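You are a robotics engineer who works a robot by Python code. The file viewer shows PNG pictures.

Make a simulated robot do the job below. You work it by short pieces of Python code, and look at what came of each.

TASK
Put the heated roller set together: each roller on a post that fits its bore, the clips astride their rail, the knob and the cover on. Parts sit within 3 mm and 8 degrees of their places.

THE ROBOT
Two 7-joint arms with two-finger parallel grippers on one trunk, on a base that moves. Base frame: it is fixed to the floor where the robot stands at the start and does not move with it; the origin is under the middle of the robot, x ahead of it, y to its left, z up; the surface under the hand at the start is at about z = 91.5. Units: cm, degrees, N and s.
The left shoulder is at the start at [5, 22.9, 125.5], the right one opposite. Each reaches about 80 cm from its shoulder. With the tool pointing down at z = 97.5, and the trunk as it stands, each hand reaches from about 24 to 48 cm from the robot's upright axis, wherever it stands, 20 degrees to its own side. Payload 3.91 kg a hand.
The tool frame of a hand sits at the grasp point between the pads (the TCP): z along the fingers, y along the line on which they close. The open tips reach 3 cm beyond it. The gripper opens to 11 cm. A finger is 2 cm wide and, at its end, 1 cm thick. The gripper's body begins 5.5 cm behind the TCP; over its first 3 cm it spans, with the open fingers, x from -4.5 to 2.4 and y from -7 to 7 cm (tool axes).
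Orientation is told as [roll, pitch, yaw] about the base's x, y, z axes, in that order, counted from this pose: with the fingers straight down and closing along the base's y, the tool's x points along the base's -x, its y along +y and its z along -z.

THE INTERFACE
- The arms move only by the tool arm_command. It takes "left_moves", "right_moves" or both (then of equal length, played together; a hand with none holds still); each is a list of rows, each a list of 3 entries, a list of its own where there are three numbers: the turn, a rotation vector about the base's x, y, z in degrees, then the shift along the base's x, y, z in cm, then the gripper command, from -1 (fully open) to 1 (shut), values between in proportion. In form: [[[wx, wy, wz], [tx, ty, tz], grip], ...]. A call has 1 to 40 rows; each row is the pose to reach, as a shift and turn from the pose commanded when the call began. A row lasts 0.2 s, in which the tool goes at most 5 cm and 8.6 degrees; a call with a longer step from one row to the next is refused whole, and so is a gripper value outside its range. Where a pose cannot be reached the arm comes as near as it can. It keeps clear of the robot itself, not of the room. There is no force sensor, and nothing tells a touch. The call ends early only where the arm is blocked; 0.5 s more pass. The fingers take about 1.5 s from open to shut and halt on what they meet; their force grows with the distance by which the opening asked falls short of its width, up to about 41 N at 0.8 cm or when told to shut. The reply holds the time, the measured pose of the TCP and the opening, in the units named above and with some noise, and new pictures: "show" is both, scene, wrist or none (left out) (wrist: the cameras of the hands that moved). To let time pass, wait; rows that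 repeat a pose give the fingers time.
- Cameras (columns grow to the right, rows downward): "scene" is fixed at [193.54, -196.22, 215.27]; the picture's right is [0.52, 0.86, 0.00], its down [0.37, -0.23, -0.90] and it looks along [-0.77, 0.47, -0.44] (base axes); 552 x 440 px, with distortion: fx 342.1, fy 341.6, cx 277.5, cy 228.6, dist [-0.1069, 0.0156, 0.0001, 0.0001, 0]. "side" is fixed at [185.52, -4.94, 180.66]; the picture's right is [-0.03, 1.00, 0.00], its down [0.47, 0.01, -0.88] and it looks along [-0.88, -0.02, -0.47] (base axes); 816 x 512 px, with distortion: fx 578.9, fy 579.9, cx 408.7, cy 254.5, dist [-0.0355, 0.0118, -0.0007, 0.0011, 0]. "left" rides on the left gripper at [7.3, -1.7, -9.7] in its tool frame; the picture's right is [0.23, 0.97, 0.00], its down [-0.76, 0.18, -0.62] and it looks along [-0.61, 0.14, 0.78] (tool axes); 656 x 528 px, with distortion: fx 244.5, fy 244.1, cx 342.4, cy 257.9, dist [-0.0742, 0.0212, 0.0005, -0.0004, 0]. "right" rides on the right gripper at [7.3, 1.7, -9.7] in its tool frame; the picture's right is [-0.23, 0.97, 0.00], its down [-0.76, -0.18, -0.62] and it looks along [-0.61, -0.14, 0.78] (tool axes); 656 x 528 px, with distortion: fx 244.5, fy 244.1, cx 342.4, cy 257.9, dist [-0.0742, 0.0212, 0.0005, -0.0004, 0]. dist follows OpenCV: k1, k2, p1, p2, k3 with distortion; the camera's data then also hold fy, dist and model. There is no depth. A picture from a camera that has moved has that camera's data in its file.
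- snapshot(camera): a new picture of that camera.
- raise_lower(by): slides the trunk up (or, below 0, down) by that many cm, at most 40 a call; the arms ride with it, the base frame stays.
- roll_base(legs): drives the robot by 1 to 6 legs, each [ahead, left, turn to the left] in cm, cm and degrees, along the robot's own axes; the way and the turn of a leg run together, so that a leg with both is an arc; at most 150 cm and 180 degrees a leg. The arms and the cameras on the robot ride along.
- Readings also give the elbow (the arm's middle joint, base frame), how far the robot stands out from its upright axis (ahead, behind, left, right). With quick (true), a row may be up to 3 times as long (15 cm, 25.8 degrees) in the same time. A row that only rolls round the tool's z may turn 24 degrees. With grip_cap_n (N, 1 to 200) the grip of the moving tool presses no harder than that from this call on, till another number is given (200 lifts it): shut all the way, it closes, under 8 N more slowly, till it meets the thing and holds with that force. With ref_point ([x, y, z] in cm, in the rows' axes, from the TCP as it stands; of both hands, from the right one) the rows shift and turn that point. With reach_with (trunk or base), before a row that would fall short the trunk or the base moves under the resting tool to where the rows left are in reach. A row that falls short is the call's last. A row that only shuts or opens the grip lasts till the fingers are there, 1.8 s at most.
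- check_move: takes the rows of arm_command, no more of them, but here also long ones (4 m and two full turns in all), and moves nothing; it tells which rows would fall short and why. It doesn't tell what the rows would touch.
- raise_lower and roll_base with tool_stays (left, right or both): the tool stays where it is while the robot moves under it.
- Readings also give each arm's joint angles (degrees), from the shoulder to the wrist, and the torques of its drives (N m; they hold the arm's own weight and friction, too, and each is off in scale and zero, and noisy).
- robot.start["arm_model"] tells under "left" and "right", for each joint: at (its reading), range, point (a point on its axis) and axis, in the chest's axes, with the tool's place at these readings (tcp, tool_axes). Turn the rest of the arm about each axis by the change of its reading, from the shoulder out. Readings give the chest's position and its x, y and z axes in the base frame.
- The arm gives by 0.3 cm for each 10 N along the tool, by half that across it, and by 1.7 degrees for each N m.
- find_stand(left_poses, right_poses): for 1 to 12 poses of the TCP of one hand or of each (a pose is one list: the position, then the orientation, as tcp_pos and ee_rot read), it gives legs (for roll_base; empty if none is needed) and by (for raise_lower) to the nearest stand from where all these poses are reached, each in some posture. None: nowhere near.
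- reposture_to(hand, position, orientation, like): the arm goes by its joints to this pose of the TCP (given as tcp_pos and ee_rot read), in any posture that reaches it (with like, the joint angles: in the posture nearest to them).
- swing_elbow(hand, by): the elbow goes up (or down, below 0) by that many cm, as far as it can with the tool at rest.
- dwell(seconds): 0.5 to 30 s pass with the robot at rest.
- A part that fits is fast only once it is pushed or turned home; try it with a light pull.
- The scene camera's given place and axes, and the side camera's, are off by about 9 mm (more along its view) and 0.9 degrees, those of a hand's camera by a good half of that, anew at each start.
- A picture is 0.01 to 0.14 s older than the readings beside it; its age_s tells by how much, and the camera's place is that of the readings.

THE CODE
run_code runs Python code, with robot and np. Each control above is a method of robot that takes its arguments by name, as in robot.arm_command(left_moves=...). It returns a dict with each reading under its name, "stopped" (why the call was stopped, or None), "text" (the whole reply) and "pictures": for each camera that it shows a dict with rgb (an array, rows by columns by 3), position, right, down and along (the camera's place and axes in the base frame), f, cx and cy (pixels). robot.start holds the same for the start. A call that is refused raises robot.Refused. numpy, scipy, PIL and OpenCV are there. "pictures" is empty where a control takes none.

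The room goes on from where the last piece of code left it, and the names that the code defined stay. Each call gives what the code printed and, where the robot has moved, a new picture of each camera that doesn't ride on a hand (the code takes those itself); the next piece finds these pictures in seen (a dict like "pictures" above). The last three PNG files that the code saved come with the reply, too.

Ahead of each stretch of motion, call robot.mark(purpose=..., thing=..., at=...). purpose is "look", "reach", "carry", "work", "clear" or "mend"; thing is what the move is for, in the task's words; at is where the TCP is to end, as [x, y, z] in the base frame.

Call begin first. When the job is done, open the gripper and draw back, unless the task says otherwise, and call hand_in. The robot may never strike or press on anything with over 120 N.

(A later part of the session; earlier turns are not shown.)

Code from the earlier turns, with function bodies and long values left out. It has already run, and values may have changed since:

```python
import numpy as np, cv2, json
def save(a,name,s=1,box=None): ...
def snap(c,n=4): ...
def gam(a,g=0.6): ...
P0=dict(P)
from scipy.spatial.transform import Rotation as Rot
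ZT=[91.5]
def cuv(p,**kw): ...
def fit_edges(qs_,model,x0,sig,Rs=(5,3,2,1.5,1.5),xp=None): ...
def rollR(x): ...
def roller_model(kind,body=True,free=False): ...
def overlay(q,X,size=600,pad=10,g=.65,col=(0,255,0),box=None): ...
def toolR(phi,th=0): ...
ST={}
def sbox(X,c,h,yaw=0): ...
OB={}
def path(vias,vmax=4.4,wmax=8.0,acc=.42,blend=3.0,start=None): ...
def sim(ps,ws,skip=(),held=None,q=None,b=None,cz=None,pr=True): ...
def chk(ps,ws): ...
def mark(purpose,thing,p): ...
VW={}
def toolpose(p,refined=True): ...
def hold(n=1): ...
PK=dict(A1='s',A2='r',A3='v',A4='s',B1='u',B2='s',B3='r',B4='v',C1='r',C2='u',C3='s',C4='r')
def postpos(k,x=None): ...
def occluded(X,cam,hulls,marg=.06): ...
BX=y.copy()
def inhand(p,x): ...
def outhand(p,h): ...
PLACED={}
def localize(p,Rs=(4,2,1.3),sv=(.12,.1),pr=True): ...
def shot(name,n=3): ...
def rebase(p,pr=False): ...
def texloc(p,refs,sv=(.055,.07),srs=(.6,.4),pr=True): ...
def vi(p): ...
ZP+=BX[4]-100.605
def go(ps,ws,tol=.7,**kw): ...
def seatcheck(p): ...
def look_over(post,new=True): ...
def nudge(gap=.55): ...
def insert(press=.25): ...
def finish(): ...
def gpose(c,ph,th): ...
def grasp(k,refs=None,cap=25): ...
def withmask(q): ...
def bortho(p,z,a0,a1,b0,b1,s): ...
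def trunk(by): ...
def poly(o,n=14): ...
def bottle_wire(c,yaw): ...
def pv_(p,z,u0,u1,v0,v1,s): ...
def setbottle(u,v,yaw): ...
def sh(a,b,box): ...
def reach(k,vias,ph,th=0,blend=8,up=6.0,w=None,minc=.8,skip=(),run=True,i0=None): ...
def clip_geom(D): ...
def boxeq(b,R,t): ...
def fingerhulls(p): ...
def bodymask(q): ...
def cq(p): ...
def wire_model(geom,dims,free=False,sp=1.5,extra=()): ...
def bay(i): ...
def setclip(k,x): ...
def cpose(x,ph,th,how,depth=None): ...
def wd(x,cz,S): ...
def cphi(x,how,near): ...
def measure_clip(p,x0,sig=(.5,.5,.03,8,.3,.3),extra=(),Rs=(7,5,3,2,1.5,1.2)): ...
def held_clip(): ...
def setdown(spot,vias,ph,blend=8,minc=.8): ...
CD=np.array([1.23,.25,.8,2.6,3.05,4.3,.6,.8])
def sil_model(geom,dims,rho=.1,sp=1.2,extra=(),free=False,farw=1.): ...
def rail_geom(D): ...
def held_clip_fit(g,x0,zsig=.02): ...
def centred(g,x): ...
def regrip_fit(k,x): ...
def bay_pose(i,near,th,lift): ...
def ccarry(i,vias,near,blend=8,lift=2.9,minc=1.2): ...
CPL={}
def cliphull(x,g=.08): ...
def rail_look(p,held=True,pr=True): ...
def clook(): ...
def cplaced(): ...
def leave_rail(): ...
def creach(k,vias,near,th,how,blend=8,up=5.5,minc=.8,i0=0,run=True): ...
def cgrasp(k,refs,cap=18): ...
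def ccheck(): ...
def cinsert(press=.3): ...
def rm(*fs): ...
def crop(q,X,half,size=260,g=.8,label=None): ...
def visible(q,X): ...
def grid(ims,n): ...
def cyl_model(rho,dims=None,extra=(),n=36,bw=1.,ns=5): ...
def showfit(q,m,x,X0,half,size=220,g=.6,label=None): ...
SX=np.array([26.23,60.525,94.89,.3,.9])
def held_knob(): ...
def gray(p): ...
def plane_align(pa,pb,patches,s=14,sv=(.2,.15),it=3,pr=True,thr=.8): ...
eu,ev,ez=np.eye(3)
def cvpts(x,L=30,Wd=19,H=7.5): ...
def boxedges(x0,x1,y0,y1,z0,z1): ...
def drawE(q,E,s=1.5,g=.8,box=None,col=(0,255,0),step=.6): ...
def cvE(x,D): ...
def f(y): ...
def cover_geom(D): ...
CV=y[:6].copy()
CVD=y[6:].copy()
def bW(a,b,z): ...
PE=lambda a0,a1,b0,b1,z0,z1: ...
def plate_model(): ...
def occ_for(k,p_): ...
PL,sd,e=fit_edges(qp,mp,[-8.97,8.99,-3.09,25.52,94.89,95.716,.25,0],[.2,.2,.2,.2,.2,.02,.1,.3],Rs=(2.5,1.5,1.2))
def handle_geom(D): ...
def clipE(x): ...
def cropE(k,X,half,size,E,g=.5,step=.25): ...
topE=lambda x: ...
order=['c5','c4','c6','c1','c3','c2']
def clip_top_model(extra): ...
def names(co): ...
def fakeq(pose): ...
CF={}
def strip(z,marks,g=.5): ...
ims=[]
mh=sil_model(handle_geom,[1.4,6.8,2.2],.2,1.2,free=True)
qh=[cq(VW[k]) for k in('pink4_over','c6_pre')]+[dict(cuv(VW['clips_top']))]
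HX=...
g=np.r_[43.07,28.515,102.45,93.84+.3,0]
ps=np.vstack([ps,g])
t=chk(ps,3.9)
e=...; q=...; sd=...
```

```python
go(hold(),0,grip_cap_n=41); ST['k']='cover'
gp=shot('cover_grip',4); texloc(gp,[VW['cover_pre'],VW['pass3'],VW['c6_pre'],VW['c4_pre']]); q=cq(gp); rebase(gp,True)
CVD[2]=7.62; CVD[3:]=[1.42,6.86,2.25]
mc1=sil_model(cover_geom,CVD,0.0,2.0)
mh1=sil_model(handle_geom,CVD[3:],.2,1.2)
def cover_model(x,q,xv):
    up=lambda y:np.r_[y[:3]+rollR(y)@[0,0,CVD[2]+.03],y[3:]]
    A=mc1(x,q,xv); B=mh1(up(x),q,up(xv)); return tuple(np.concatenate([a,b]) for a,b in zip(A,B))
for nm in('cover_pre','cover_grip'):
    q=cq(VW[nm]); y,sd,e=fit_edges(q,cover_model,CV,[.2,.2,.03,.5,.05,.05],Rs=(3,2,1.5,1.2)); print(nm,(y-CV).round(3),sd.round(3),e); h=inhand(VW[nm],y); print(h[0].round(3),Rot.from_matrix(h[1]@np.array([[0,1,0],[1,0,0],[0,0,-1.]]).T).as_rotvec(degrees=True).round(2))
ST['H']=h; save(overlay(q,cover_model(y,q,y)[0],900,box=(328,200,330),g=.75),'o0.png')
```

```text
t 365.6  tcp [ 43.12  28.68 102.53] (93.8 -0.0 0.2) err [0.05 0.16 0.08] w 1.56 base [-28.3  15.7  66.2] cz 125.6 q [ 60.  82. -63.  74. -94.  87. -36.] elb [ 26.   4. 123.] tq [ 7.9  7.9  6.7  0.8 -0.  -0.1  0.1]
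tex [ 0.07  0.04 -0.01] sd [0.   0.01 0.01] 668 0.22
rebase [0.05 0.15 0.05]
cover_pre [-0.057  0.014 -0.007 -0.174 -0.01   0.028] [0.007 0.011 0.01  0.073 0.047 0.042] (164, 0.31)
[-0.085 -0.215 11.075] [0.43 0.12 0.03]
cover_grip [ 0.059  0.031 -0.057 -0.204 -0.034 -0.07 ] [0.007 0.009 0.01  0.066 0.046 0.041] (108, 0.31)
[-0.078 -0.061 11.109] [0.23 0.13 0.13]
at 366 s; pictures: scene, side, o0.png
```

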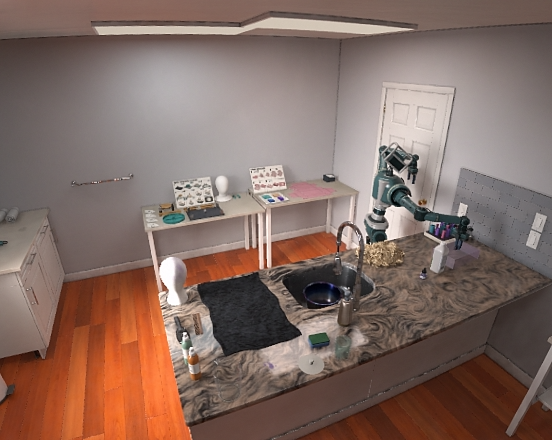

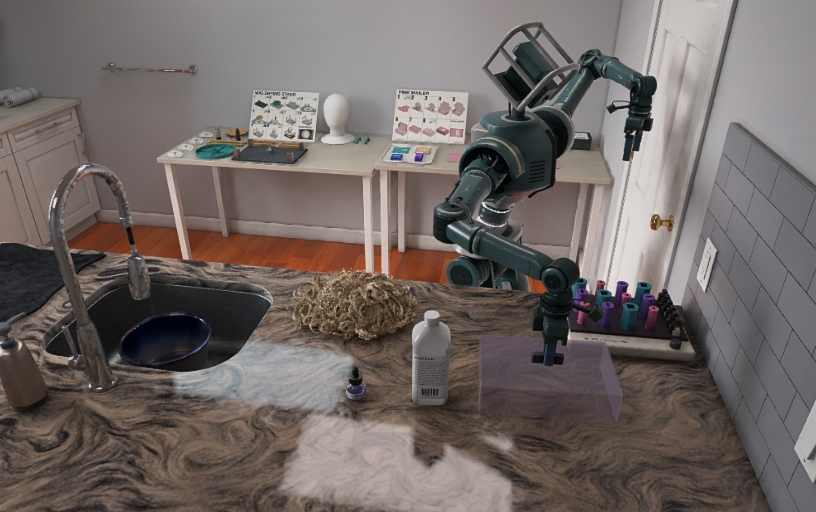

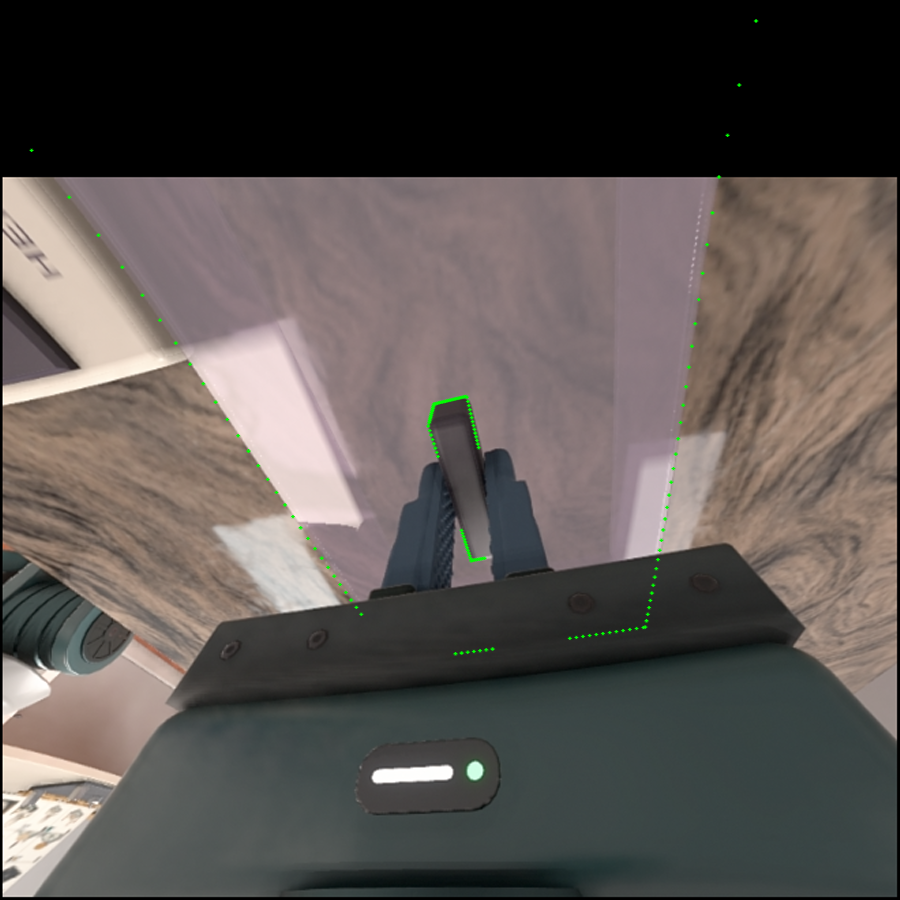

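```python
OBc=OB.pop('cover')
h0=np.array([-.10,0.0,11.08]); ST['H']=(h0,ST['H'][1])
def held_cover():
    Wd,L_,H_=CVD[:3]; E=boxedges(-Wd/2,Wd/2,-L_/2,L_/2,0,H_); X=np.vstack([np.linspace(a,b,int(np.linalg.norm(b-a)/.5)) for a,b in E]); return X@ST['H'][1].T+ST['H'][0]
PC=np.array([14.926,49.75,94.86]); PYAW=BX[2]+.014
c=hold()[0]; ph=PYAW+90+.3
seat=np.r_[PC-toolR(ph,0)@h0,ph,0]; tg=seat+[0,0,ZP+1.0-PC[2],0,0]; zc=c[2]+12.6
ps=path([[c[0],c[1],c[2]+5,c[3],0],[40,30.8,zc,c[3],0],[seat[0]+.3,seat[1]-.4,zc,ph,0],tg+[0,0,4.5,0,0],tg+[0,0,.35,0,0]],vmax=3.2,acc=.3,blend=[3,5,2.2,1]); ps=np.vstack([ps,tg])
q_,e,b=sim(ps,1.56,held=held_cover()); print(sorted((v[0],k,v[1]) for k,v in b.items())[:14]); t=chk(ps,0); print(t); print(ps.round(1))
```

```text
sim n 20 err 0.01 q [  70.   47.  -59.   96. -103.  106.   18.] elbow [ 23.  22. 119.] [(0.7, 'table', 0), (0.9, 'base', 19), (1.1, 'knob', 19), (1.3, 'rail', 19), (1.7, 'teal1', 19)]
[(0.7, 'table', 0), (0.9, 'base', 19), (1.1, 'knob', 19), (1.3, 'rail', 19), (1.7, 'teal1', 19), (1.9, 'c2', 19), (1.9, 'c5', 16), (1.9, 'teal2', 16), (1.9, 'teal3', 15), (2.0, 'c4', 17), (2.1, 'c1', 19), (2.1, 'c3', 19), (2.1, 'c6', 19), (2.1, 'pur2', 19)]
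every row is in reach
[[ 43.1  28.7 103.4  94.1   0. ]
 [ 43.1  28.7 105.3  94.1   0. ]
 [ 42.7  28.9 108.   94.1   0. ]
 [ 41.7  29.6 110.9  94.1   0. ]
 [ 40.3  30.6 113.4  94.1   0. ]
 [ 38.1  32.2 114.8  93.9   0. ]
 [ 35.7  34.1 115.1  93.7   0. ]
 [ 33.2  35.9 115.1  93.5   0. ]
 [ 30.8  37.8 115.1  93.3   0. ]
 [ 28.3  39.6 115.1  93.    0. ]
 [ 25.8  41.5 115.1  92.8   0. ]
 [ 23.4  43.3 115.1  92.5   0. ]
 [ 20.9  45.2 115.1  92.3   0. ]
 [ 18.4  47.  115.1  92.1   0. ]
 [ 16.   48.9 114.9  91.8   0. ]
 [ 15.   49.8 112.6  91.8   0. ]
 [ 14.9  49.8 110.4  91.8   0. ]
 [ 14.9  49.8 108.9  91.8   0. ]
 [ 14.9  49.8 108.1  91.8   0. ]
 [ 14.9  49.8 107.8  91.8   0. ]]
at 366 s; pictures: scene, side
```

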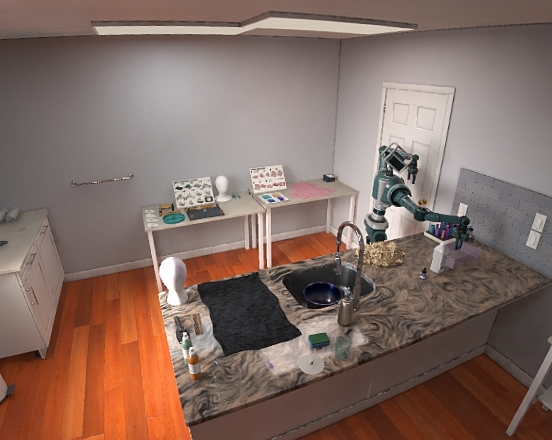

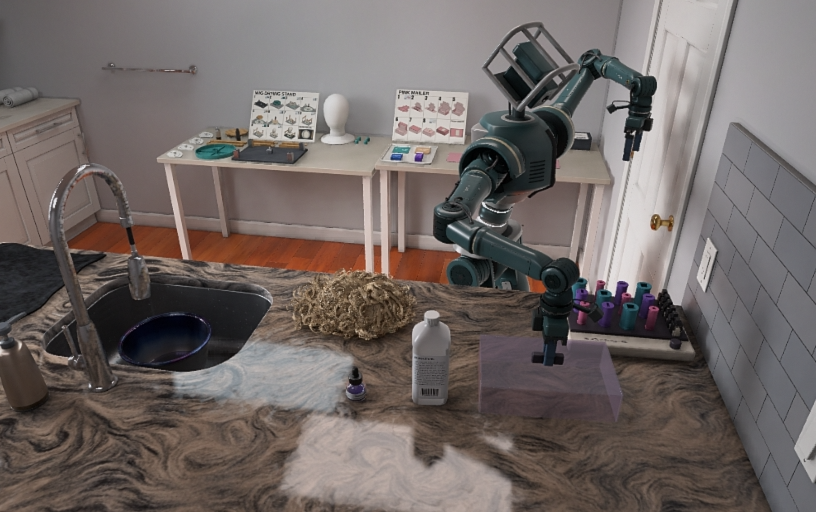

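```python
top=seat.copy(); top[2]=114.0
ps=path([[c[0],c[1],c[2]+5,c[3],0],[40,30.8,zc,c[3],0],[seat[0]+2,seat[1]-1.5,zc,ph,0],top],vmax=3.2,acc=.3,blend=[3,5,2.2]); 
q_,e,b=sim(ps,1.56,held=held_cover())
mark('carry','cover',seat)
if go(ps,0):
    p=shot('cover_over',5); save(gam(p['f32'],.7),'o0.png',1.6); sv_=snap('side',6); VW_side_over=sv_; save(sv_['rgb'],'o1.png',4,box=(520,190,740,380))
```

```text
sim n 17 err 0.01 q [ 79.  46. -60.  94. -97. 112.  19.] elbow [ 23.  23. 122.] [(0.7, 'table', 0), (2.0, 'teal1', 14), (2.1, 'pur4', 14), (2.1, 'teal3', 15), (2.2, 'pink3', 14)]
t 369.5  tcp [ 15.01  49.69 113.92] (91.4 -0.3 0.3) err [ 0.08 -0.16 -0.08] w 1.55 base [-28.3  15.7  66.2] cz 125.2 q [ 91.  49. -77.  96. -88. 104.  21.] elb [ 24.  22. 126.] tq [13.7  0.4  7.3 -0.2  0.  -0.1 -0. ]
at 369 s; pictures: scene, side, o0.png, o1.png
```

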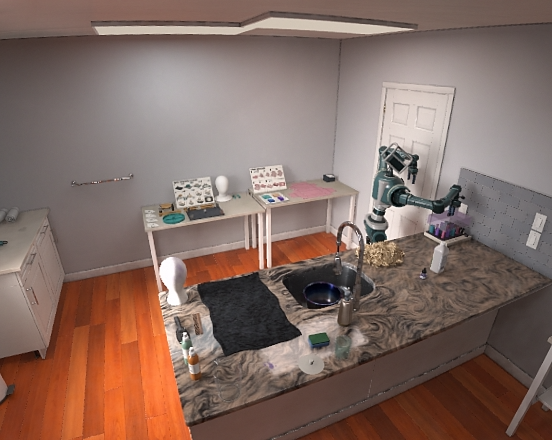

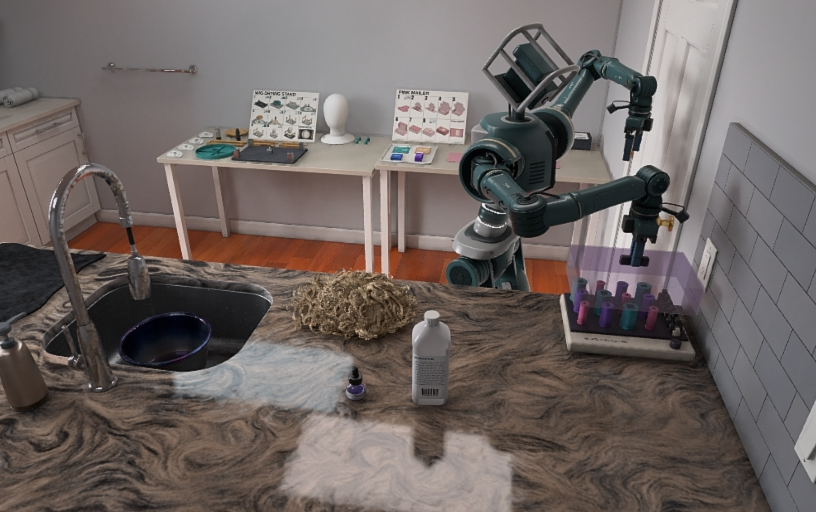

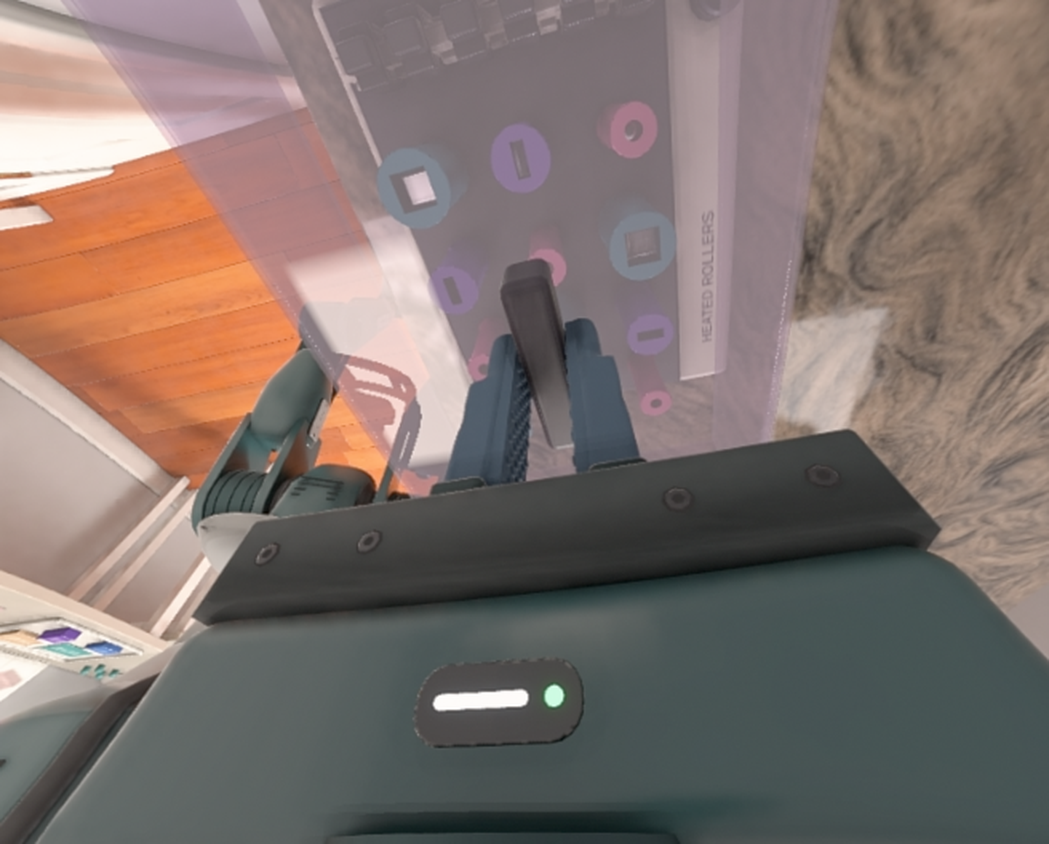

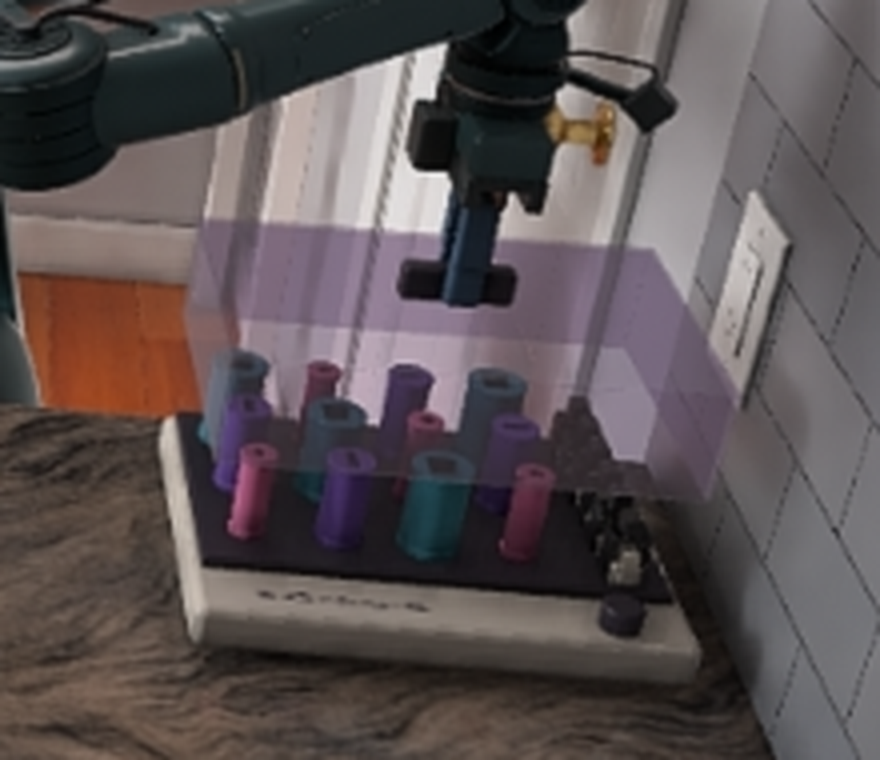

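```python
p=VW['cover_over']; p['dv']=np.zeros(6); localize(p); x1=outhand(p,ST['H']); print('by base',x1.round(3))
PATCH2=[([u,v,ZT[0]],eu,ev,1.2) for u in np.arange(31,52,1.6) for v in np.arange(44,66,1.6)]+[([26.4,v,SX[2]],eu,ev,.9) for v in np.arange(38,51,.7)]
for k in('clips_top','knob_over'):
    t_=dict(p); t_['dv']=np.zeros(6); plane_align(VW[k],t_,PATCH2,thr=.75); print(k,outhand(t_,ST['H']).round(3))
q=cq(p); y,sd,e=fit_edges(q,cover_model,x1,[.1,.1,.03,.5,.3,.3],Rs=(3,2,1.5,1.2)); print('cover seen',y.round(3),sd.round(3),e)
qs_=cuv(dict(VW_side_over,cam='side')) if 'cam' in P0['side'] else cuv(VW_side_over); print(P0['side'].keys())
save(drawE(q,np.vstack([cvE(y,CVD),PE(*PL[:4],PL[4],PL[4])[:4]]),1.6,step=1.0,g=.7),'o0.png')
```

```text
loc [-0.066  0.003  0.     0.003  0.008 -0.005] sd [0.04  0.039 0.034] 409 0.28
by base [ 15.032  49.61  102.897   1.515  -0.184  -0.085]
align [-0.006 -0.04   0.007 -0.037  0.102 -0.031] [0.048 0.067 0.051] 44 0.08
clips_top [ 15.063  49.557 102.913   1.489  -0.236   0.003]
align [-0.018  0.006  0.126  0.017  0.092  0.008] [0.074 0.078 0.063] 26 0.09
knob_over [ 15.049  49.62  103.024   1.527  -0.18    0.001]
cover seen [ 15.027  49.632 102.901   1.638  -0.233  -0.426] [0.008 0.019 0.01  0.087 0.118 0.061] (103, 0.2)
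dict_keys(['position', 'right', 'down', 'along', 'f', 'cx', 'cy', 'fy', 'dist', 'model', 'age_s', 'rgb', 'f32', 'sd', 'r', 'cam', 'gm'])
at 369 s; pictures: o0.png
```

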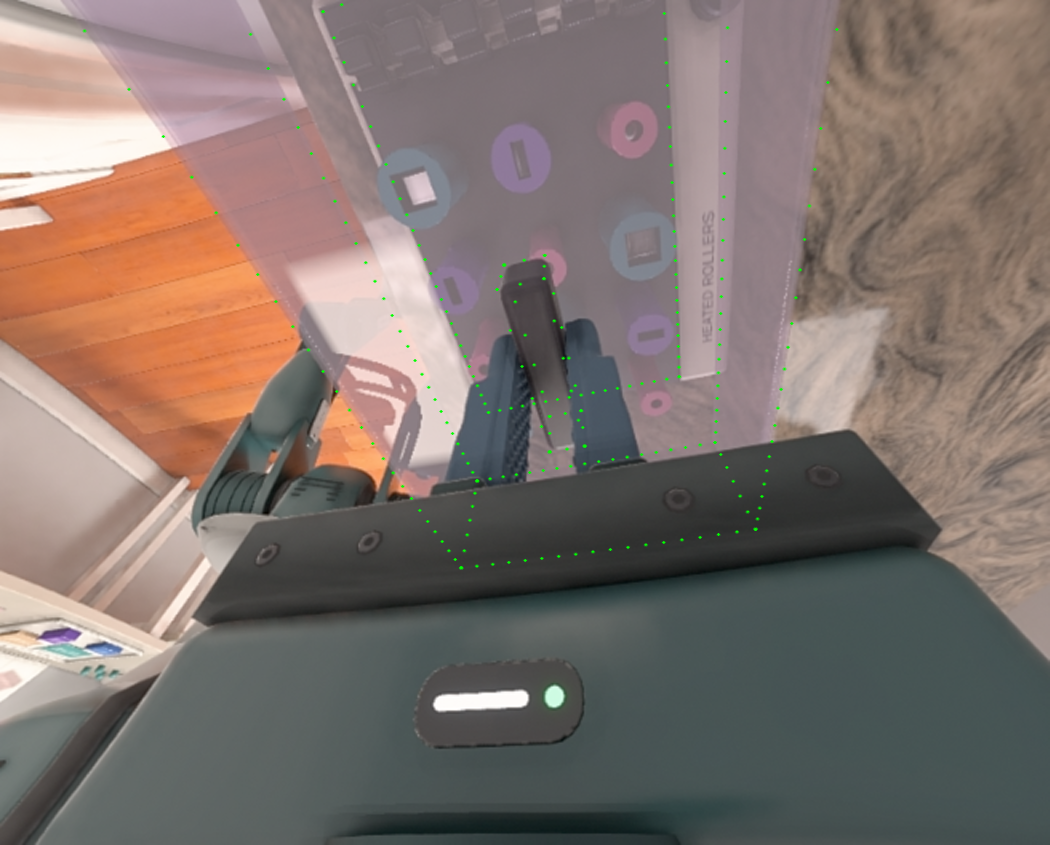

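```python
rebase(p); c0=hold()[0]; d=PC[:2]-np.array([15.03,49.62]); tot=x1[2]-(ZP+.35)
zs=[.6,1.8,3.3,4.8,6.0,tot-.25,tot]; fs=[.5,1,1,1,1,1,1]
if go(np.array([c0+np.r_[d*f_,-z,-.08*f_,0] for z,f_ in zip(zs,fs)]),0):
    pb=shot('cover_low',5); localize(pb); x2=outhand(pb,ST['H']); print('by base',x2.round(3))
    for k in('clips_top','cover_over'):
        t_=dict(pb); t_['dv']=np.zeros(6); plane_align(VW[k],t_,PATCH2,thr=.75); print(k,outhand(t_,ST['H']).round(3))
    q=cq(pb); y,sd,e=fit_edges(q,cover_model,x2,[.1,.1,.03,.5,.3,.3],Rs=(3,2,1.5,1.2)); print('cover seen',y.round(3),sd.round(3),e)
    save(drawE(q,np.vstack([cvE(y,CVD)]),1.6,step=1.5,g=.7),'o0.png'); SV_low=snap('side',6); save(SV_low['rgb'],'o1.png',4,box=(520,220,740,380))
```

```text
t 371.4  tcp [ 14.84  49.91 107.07] (91.7 -0.3 0.3) err [-0.03  0.01 -0.08] w 1.55 base [-28.3  15.7  66.2] cz 125.2 q [ 84.  50. -80.  97. -93.  96.  21.] elb [ 24.  22. 123.] tq [13.5  1.2  7.8  1.1 -0.  -0.1  0. ]
loc [ 0.013 -0.091  0.056 -0.028 -0.022  0.016] sd [0.033 0.029 0.027] 268 0.36
by base [14.961 49.748 96.073  1.457 -0.173 -0.099]
align [ 0.018 -0.158  0.051 -0.006  0.023  0.075] [0.025 0.042 0.03 ] 51 0.07
clips_top [14.965 49.686 96.067  1.516 -0.157 -0.052]
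align [-0.018 -0.092  0.04  -0.009 -0.041  0.104] [0.029 0.046 0.035] 55 0.05
cover_over [14.948 49.748 96.053  1.545 -0.151 -0.115]
cover seen [14.946 49.733 96.063  1.751 -0.435 -0.404] [0.007 0.015 0.009 0.067 0.094 0.058] (107, 0.23)
at 371 s; pictures: scene, side, o0.png, o1.png
```

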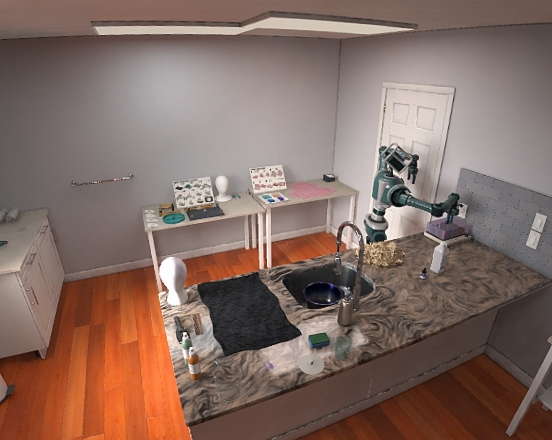

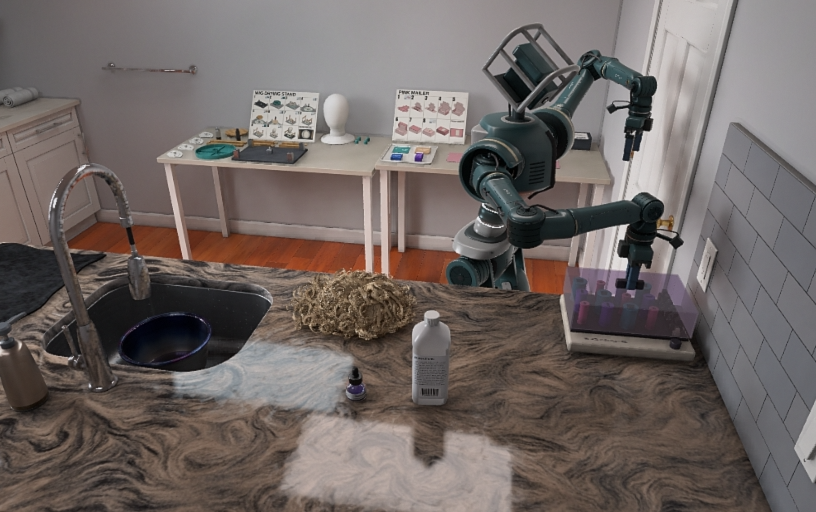

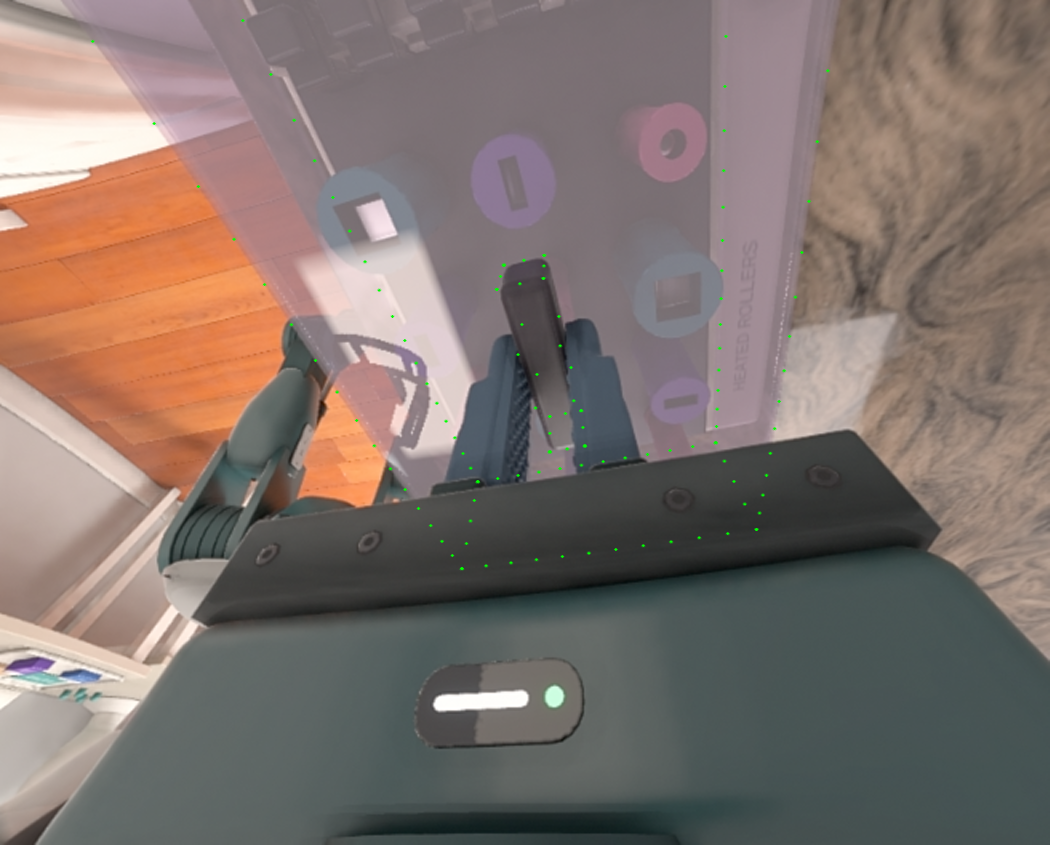

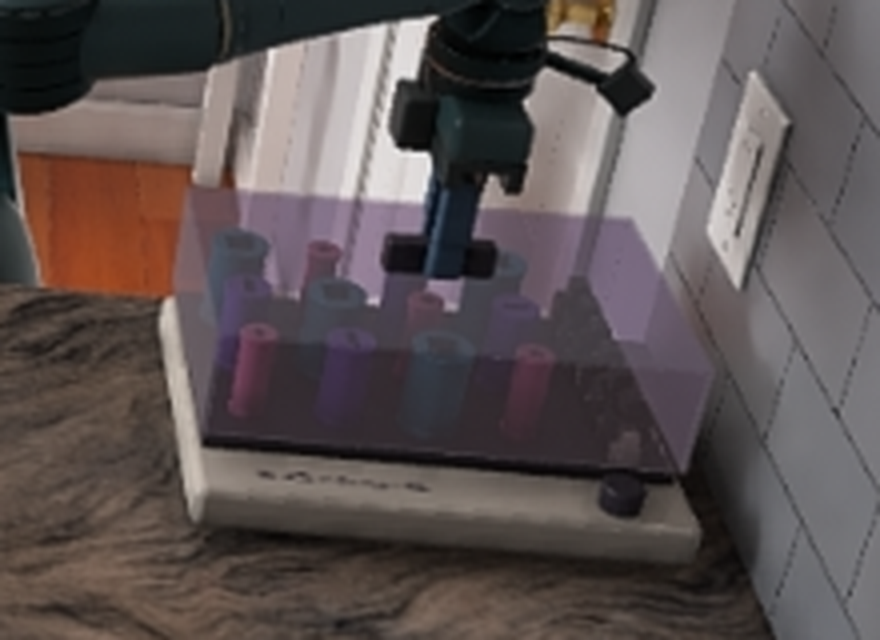

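```python
c0=hold()[0]; d=np.array([-.03,.015]); tot=96.065-PC[2]+.45
zs=[.15,.4,.7,1.0,1.3,tot]
go(np.array([c0+np.r_[d,-z,-.1,0] for z in zs]),0)
pz=shot('cover_home',5); localize(pz); x3=outhand(pz,ST['H']); print('by base',x3.round(3))
for k in('clips_top','cover_low'):
    t_=dict(pz); t_['dv']=np.zeros(6); plane_align(VW[k],t_,PATCH2,thr=.75); print(k,outhand(t_,ST['H']).round(3))
q=cq(pz); y,sd,e=fit_edges(q,cover_model,x3,[.1,.1,.1,.5,.3,.3],Rs=(3,2,1.5,1.2)); print('cover seen',y.round(3),sd.round(3),e)
save(gam(pz['f32'],.7),'o0.png',1.6); SV_home=snap('side',6); save(SV_home['rgb'],'o1.png',4,box=(520,220,740,380))
```

```text
t 372.9  tcp [ 14.96  50.08 105.9 ] (91.3 0.0 0.2) err [0.12 0.16 0.41] w 1.55 base [-28.3  15.7  66.2] cz 125.1 q [ 82.  50. -80.  97. -94.  94.  21.] elb [ 24.  22. 123.] tq [10.8  1.   5.7  0.9 -0.  -0.3  0. ]
loc [-0.064 -0.131  0.046 -0.039  0.005  0.007] sd [0.031 0.027 0.025] 246 0.32
by base [14.903 49.803 94.826  1.286  0.031 -0.019]
align [-0.052 -0.188  0.043  0.018  0.047  0.059] [0.025 0.042 0.031] 51 0.06
clips_top [14.912 49.765 94.818  1.338  0.082  0.03 ]
align [-0.056 -0.13   0.053  0.018  0.003 -0.003] [0.018 0.031 0.023] 60 0.04
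cover_low [14.908 49.826 94.826  1.276  0.088 -0.014]
cover seen [14.898 49.784 94.821  1.494 -0.25  -0.379] [0.008 0.015 0.009 0.069 0.096 0.057] (108, 0.23)
at 373 s; pictures: scene, side, o0.png, o1.png
```

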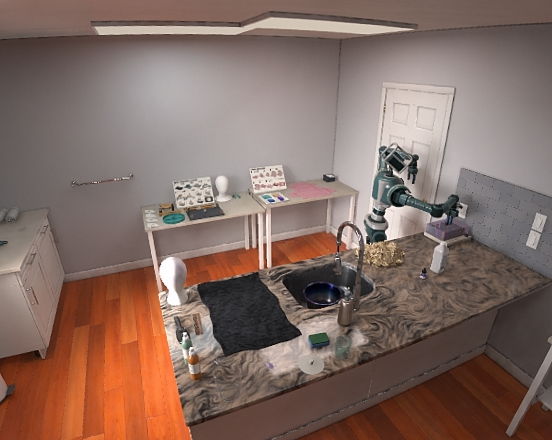

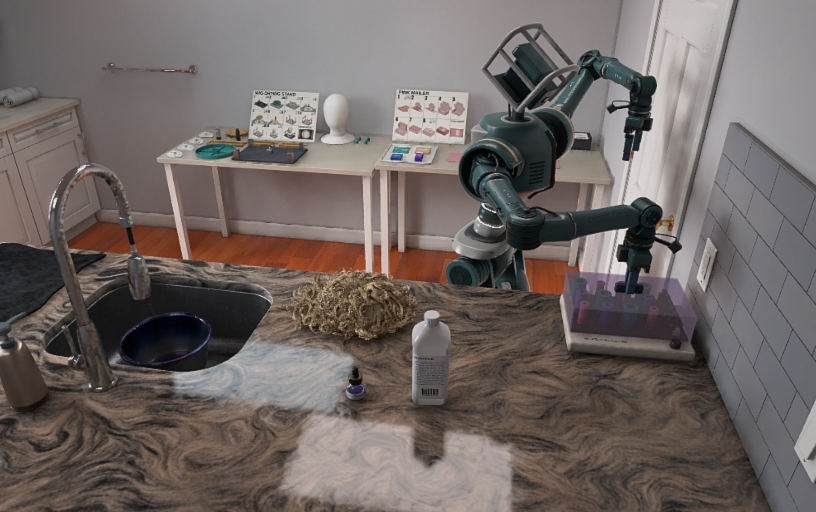

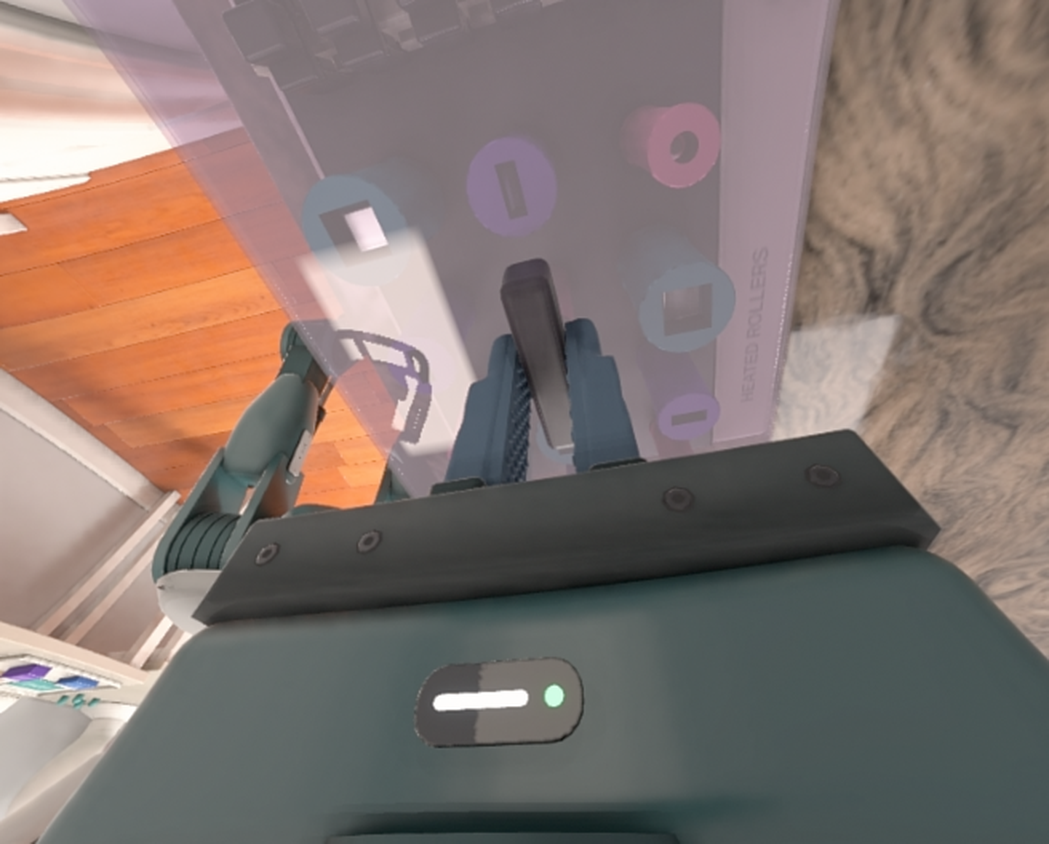

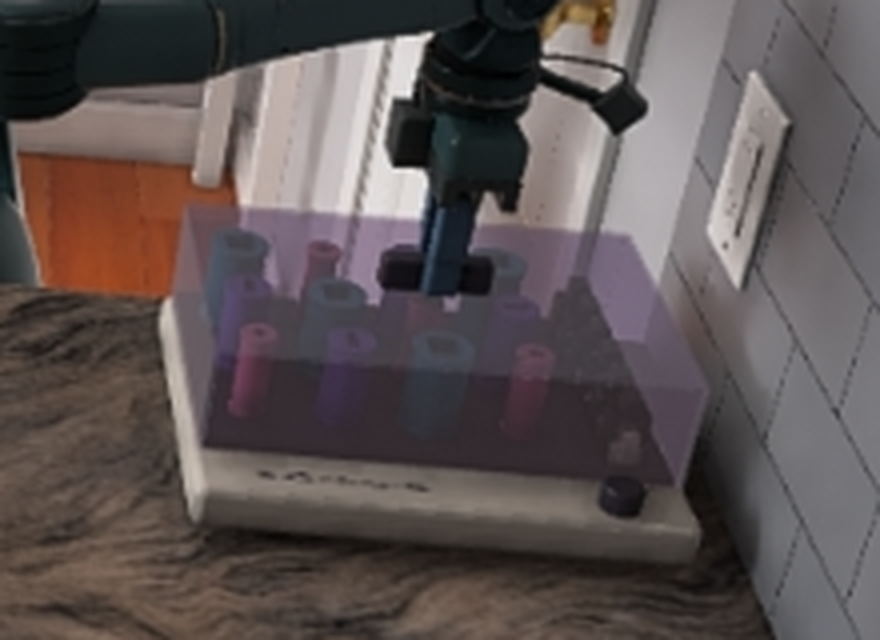

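```python
CVP=np.array([14.905,49.79,94.84,1.4,0,0])
OB['cover']=lambda X:np.minimum(sbox(X,[CVP[0],CVP[1],CVP[2]+CVD[2]/2],[CVD[0]/2,CVD[1]/2,CVD[2]/2],CVP[3]),sbox(X,[CVP[0],CVP[1],CVP[2]+CVD[2]+1.1],[.8,3.45,1.14],CVP[3]))
c=hold(); c[0,2]+=.36; end=np.array([19,36,117,c[0,3],0])
ps=path([[c[0,0],c[0,1]-.3,113,c[0,3],0],end],blend=3,start=c[0]); ws=np.interp(np.arange(len(ps)),[1,len(ps)-1],[4.2,11])
q_,e,b=sim(ps,ws); t=chk(np.vstack([c,ps]),np.r_[4.2,ws]); print(t)
if 'every row' in t:
    mark('clear','cover',end); go(c,4.2); go(ps,ws)
    pf=shot('final',5); save(gam(pf['f32'],.75),'o0.png',1.5); SV_fin=snap('side',8); save(SV_fin['rgb'],'o1.png',4,box=(520,220,740,380))
    save(np.vstack([P0['side']['rgb'][200:500],SV_fin['rgb'][200:500]]),'o2.png',1.7)
```

```text
sim n 7 err 0.0 q [ 93.  75. -72. 114. -81. 108.  16.] elbow [ 26.   8. 126.] [(1.2, 'cover', 0), (2.9, 'teal2', 0), (3.0, 'pink2', 0), (3.0, 'pur4', 0), (4.3, 'teal3', 0)]
every row is in reach
t 373.7  tcp [ 14.82  50.3  105.96] (91.4 -0.2 0.6) err [-0.01  0.39  0.11] w 4.15 base [-28.3  15.7  66.2] cz 125.1 q [ 83.  50. -80.  97. -95.  95.  21.] elb [ 24.  22. 123.] tq [13.2  1.2  6.8  1.3 -0.  -0.   0. ]
t 375.7  tcp [ 19.03  36.01 116.99] (91.4 -0.4 0.5) err [ 0.03  0.01 -0.01] w 10.98 base [-28.3  15.7  66.2] cz 125.7 q [ 91.  75. -71. 116. -81. 108.  17.] elb [ 26.   9. 127.] tq [ 8.7  0.7  6.  -0.1  0.1  0.   0.1]
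at 376 s; pictures: scene, side, o0.png, o1.png, o2.png
```

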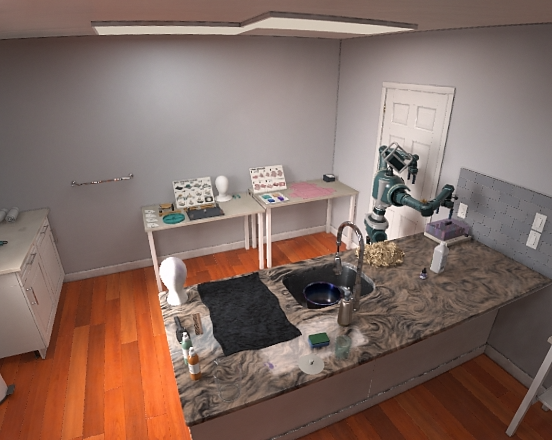

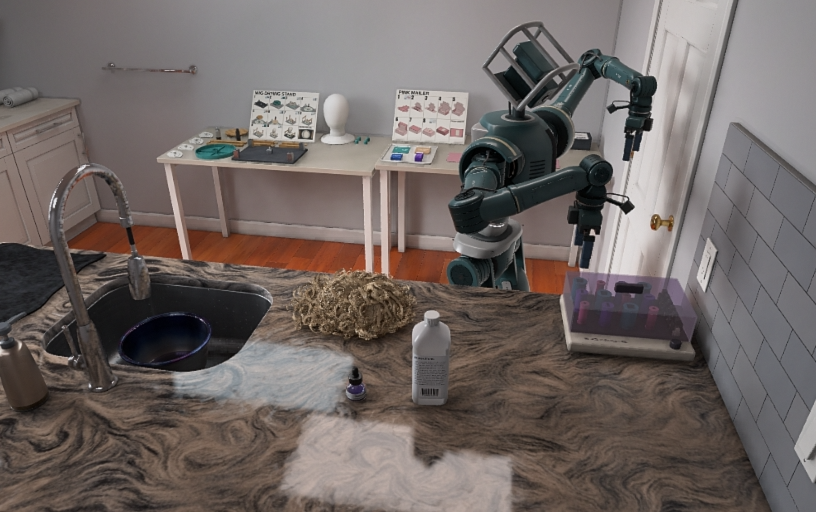

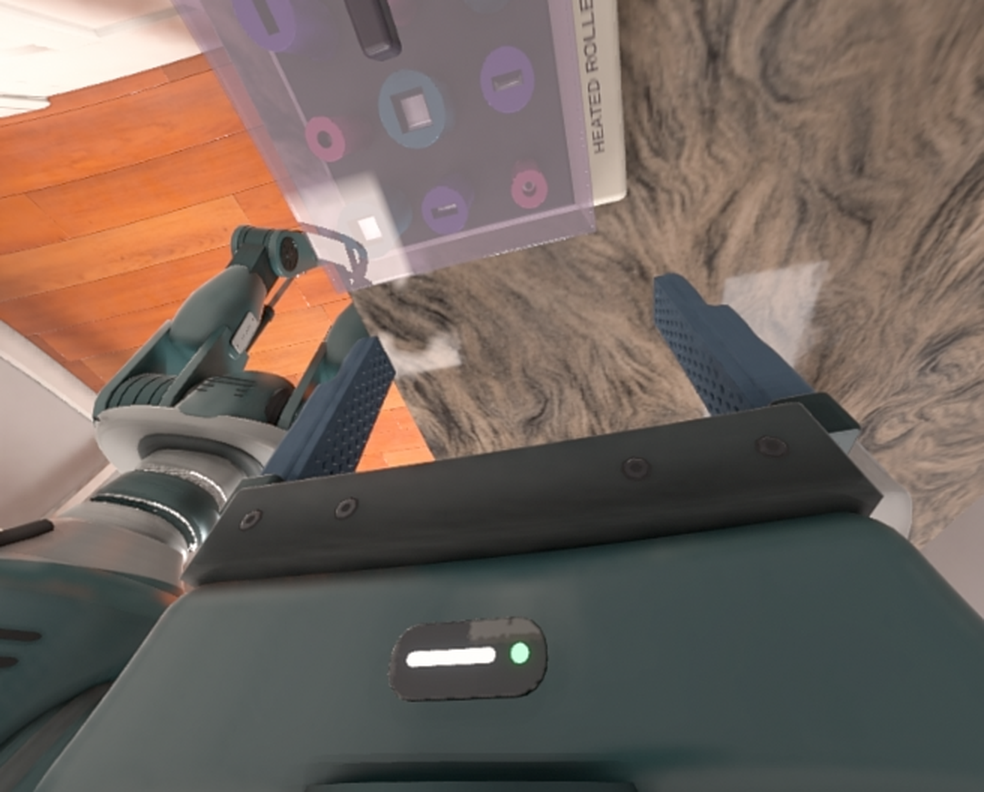

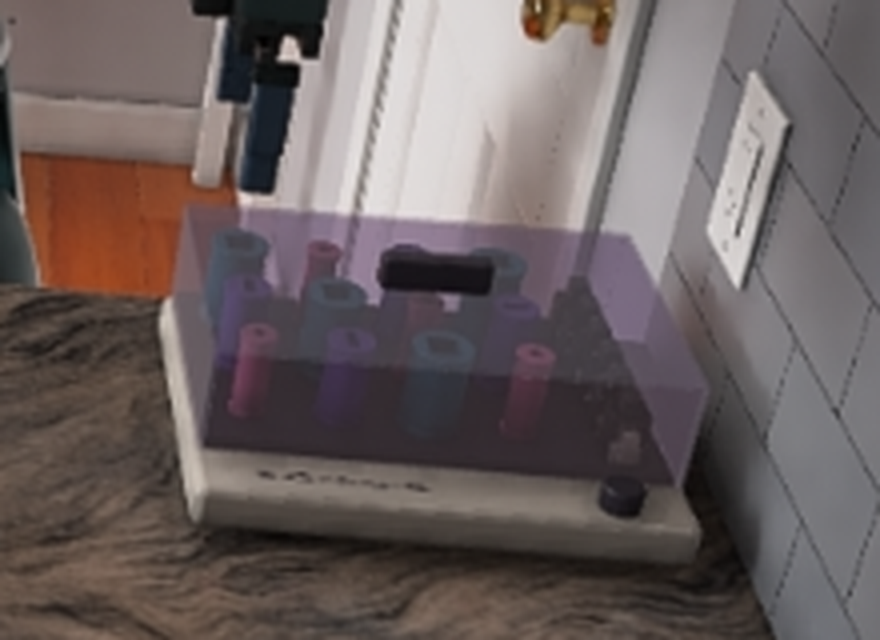

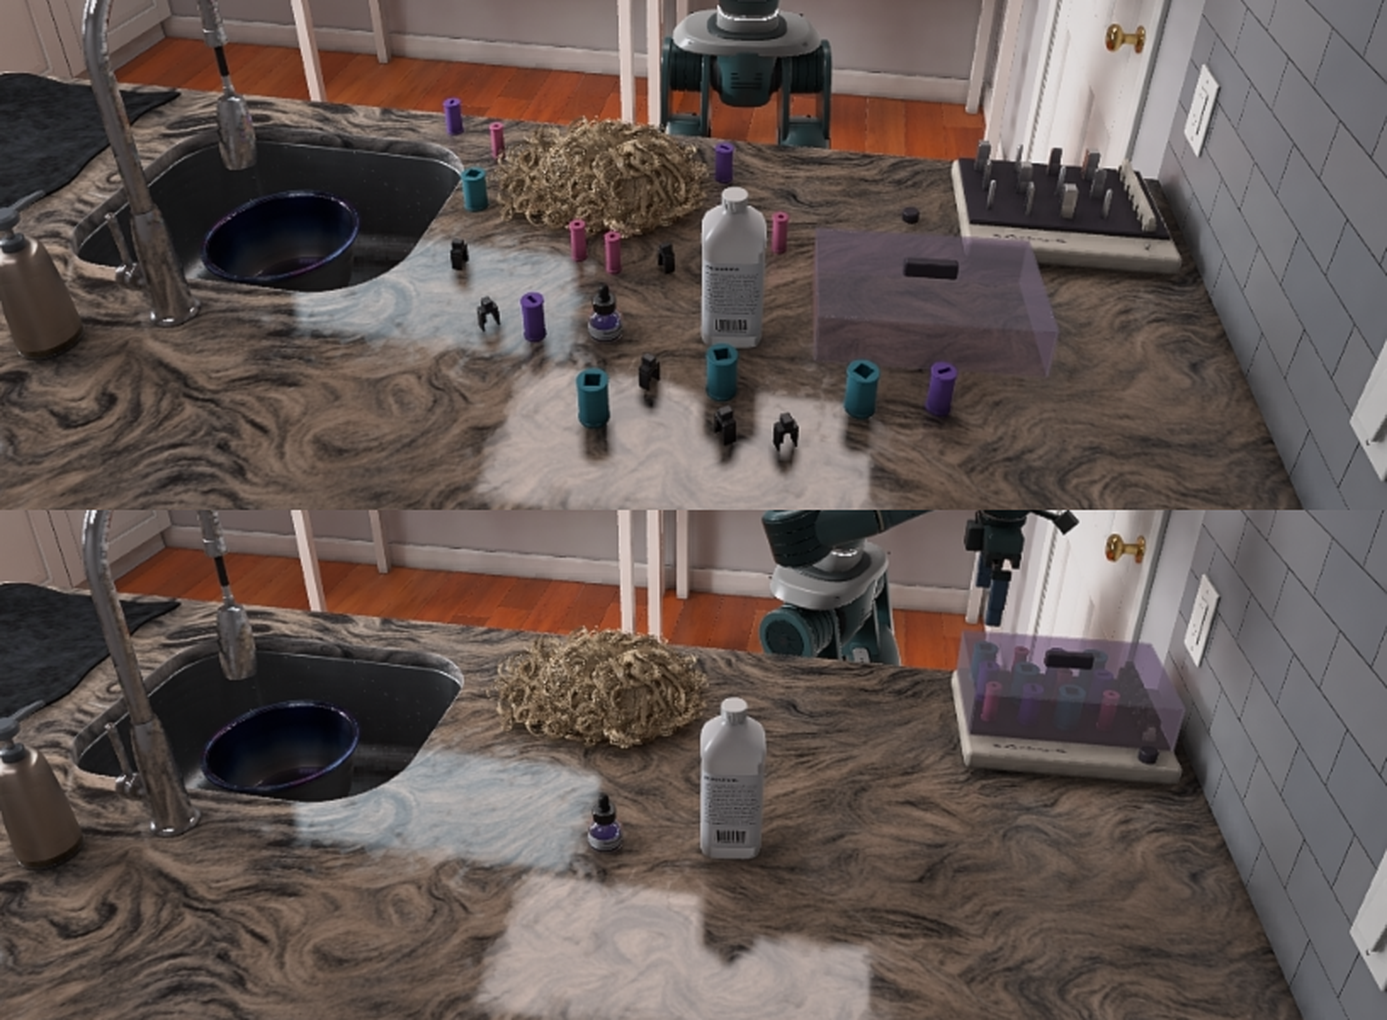

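```python
pf=VW['final']; localize(pf); t_=dict(pf); texloc(t_,[VW['pass3'],VW['c4_pre'],VW['pass1']])
q=cq(pf); y,sd,e=fit_edges(q,cover_model,CVP,[.2,.2,.05,.5,.1,.1],Rs=(2.5,1.5,1.2)); print('cover',(y[:3]-PC).round(3),round(y[3]-PYAW,2),y[4:].round(2),e)
sa,sb=[cuv(dict(s,cam='side')) for s in(SV_home,SV_fin)]
for nm,s in(('held',sa),('free',sb)):
    y2,sd,e=fit_edges(s,mc1,CVP,[.01,.3,.3,.01,.001,.001],Rs=(2,1.5,1.2)); print('side',nm,(y2[:3]-PC).round(3),e)
for post,k in PLACED.items():
    xr=np.r_[postpos(post,BX),ZP+6,BX[2]+(90 if PK[post]=='v' else 0),0,0]
    vs=[cq(VW[v]) for v in('clips_top','cover_over','cover_low','final','pass3','knob_pre','knob_over') if visible(cuv(VW[v]),xr[:3]) and not occluded(xr[None,:3],cuv(VW[v])['position'],fingerhulls(VW[v]),.3)[0]]
    y,sd,e=fit_edges(vs,roller_model(k[:3],False),xr,[.2,.2,.3,5,.3,.3],Rs=(2.5,1.5,1.2)); print(post,k,PK[post],len(vs),(y-xr)[:4].round(2),e)
save(drawE(q,cvE(CVP,CVD),2.2,step=1.2,g=.7,box=(90,0,470,230)),'o0.png')
```

```text
loc [ 0.057  0.028 -0.002  0.017 -0.014  0.001] sd [0.046 0.045 0.047] 305 0.29
tex [0.02 0.01 0.03] sd [0.03 0.02 0.01] 526 0.25
cover [-0.003  0.153 -0.1  ] 0.05 [ 0.12 -0.03] (112, 0.28)
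side held [-0.023  0.123 -0.041] (135, 0.34)
side free [-0.023  0.121 -0.056] (136, 0.3)
B1 pur2 u 2 [-0.02 -0.04 -0.05 -1.02] (113, 0.22)
C1 pink4 r 4 [ 0.   -0.05 -0.06 -0.  ] (200, 0.23)
A1 teal1 s 1 [ 0.12 -0.05  0.17 -0.23] (39, 0.27)
A2 pink3 r 1 [ 0.19 -0.03  0.24  0.01] (48, 0.15)
B4 pur1 v 4 [ 0.05 -0.01  0.02  0.18] (224, 0.3)
B3 pink2 r 4 [ 0.06  0.02 -0.02  0.01] (115, 0.24)
C2 pur3 u 4 [-0.05  0.04 -0.02 -0.91] (226, 0.27)
B2 teal4 s 3 [-0.03  0.02 -0.05 -0.18] (202, 0.15)
A3 pur4 v 4 [-0.02  0.02 -0.01 -0.88] (133, 0.17)
C4 pink1 r 4 [ 0.01 -0.    0.02  0.  ] (183, 0.26)
C3 teal2 s 4 [-0.05  0.01 -0.   -0.31] (262, 0.21)
A4 teal3 s 4 [ 0.01 -0.02  0.    0.02] (252, 0.17)
at 376 s; pictures: o0.png
```

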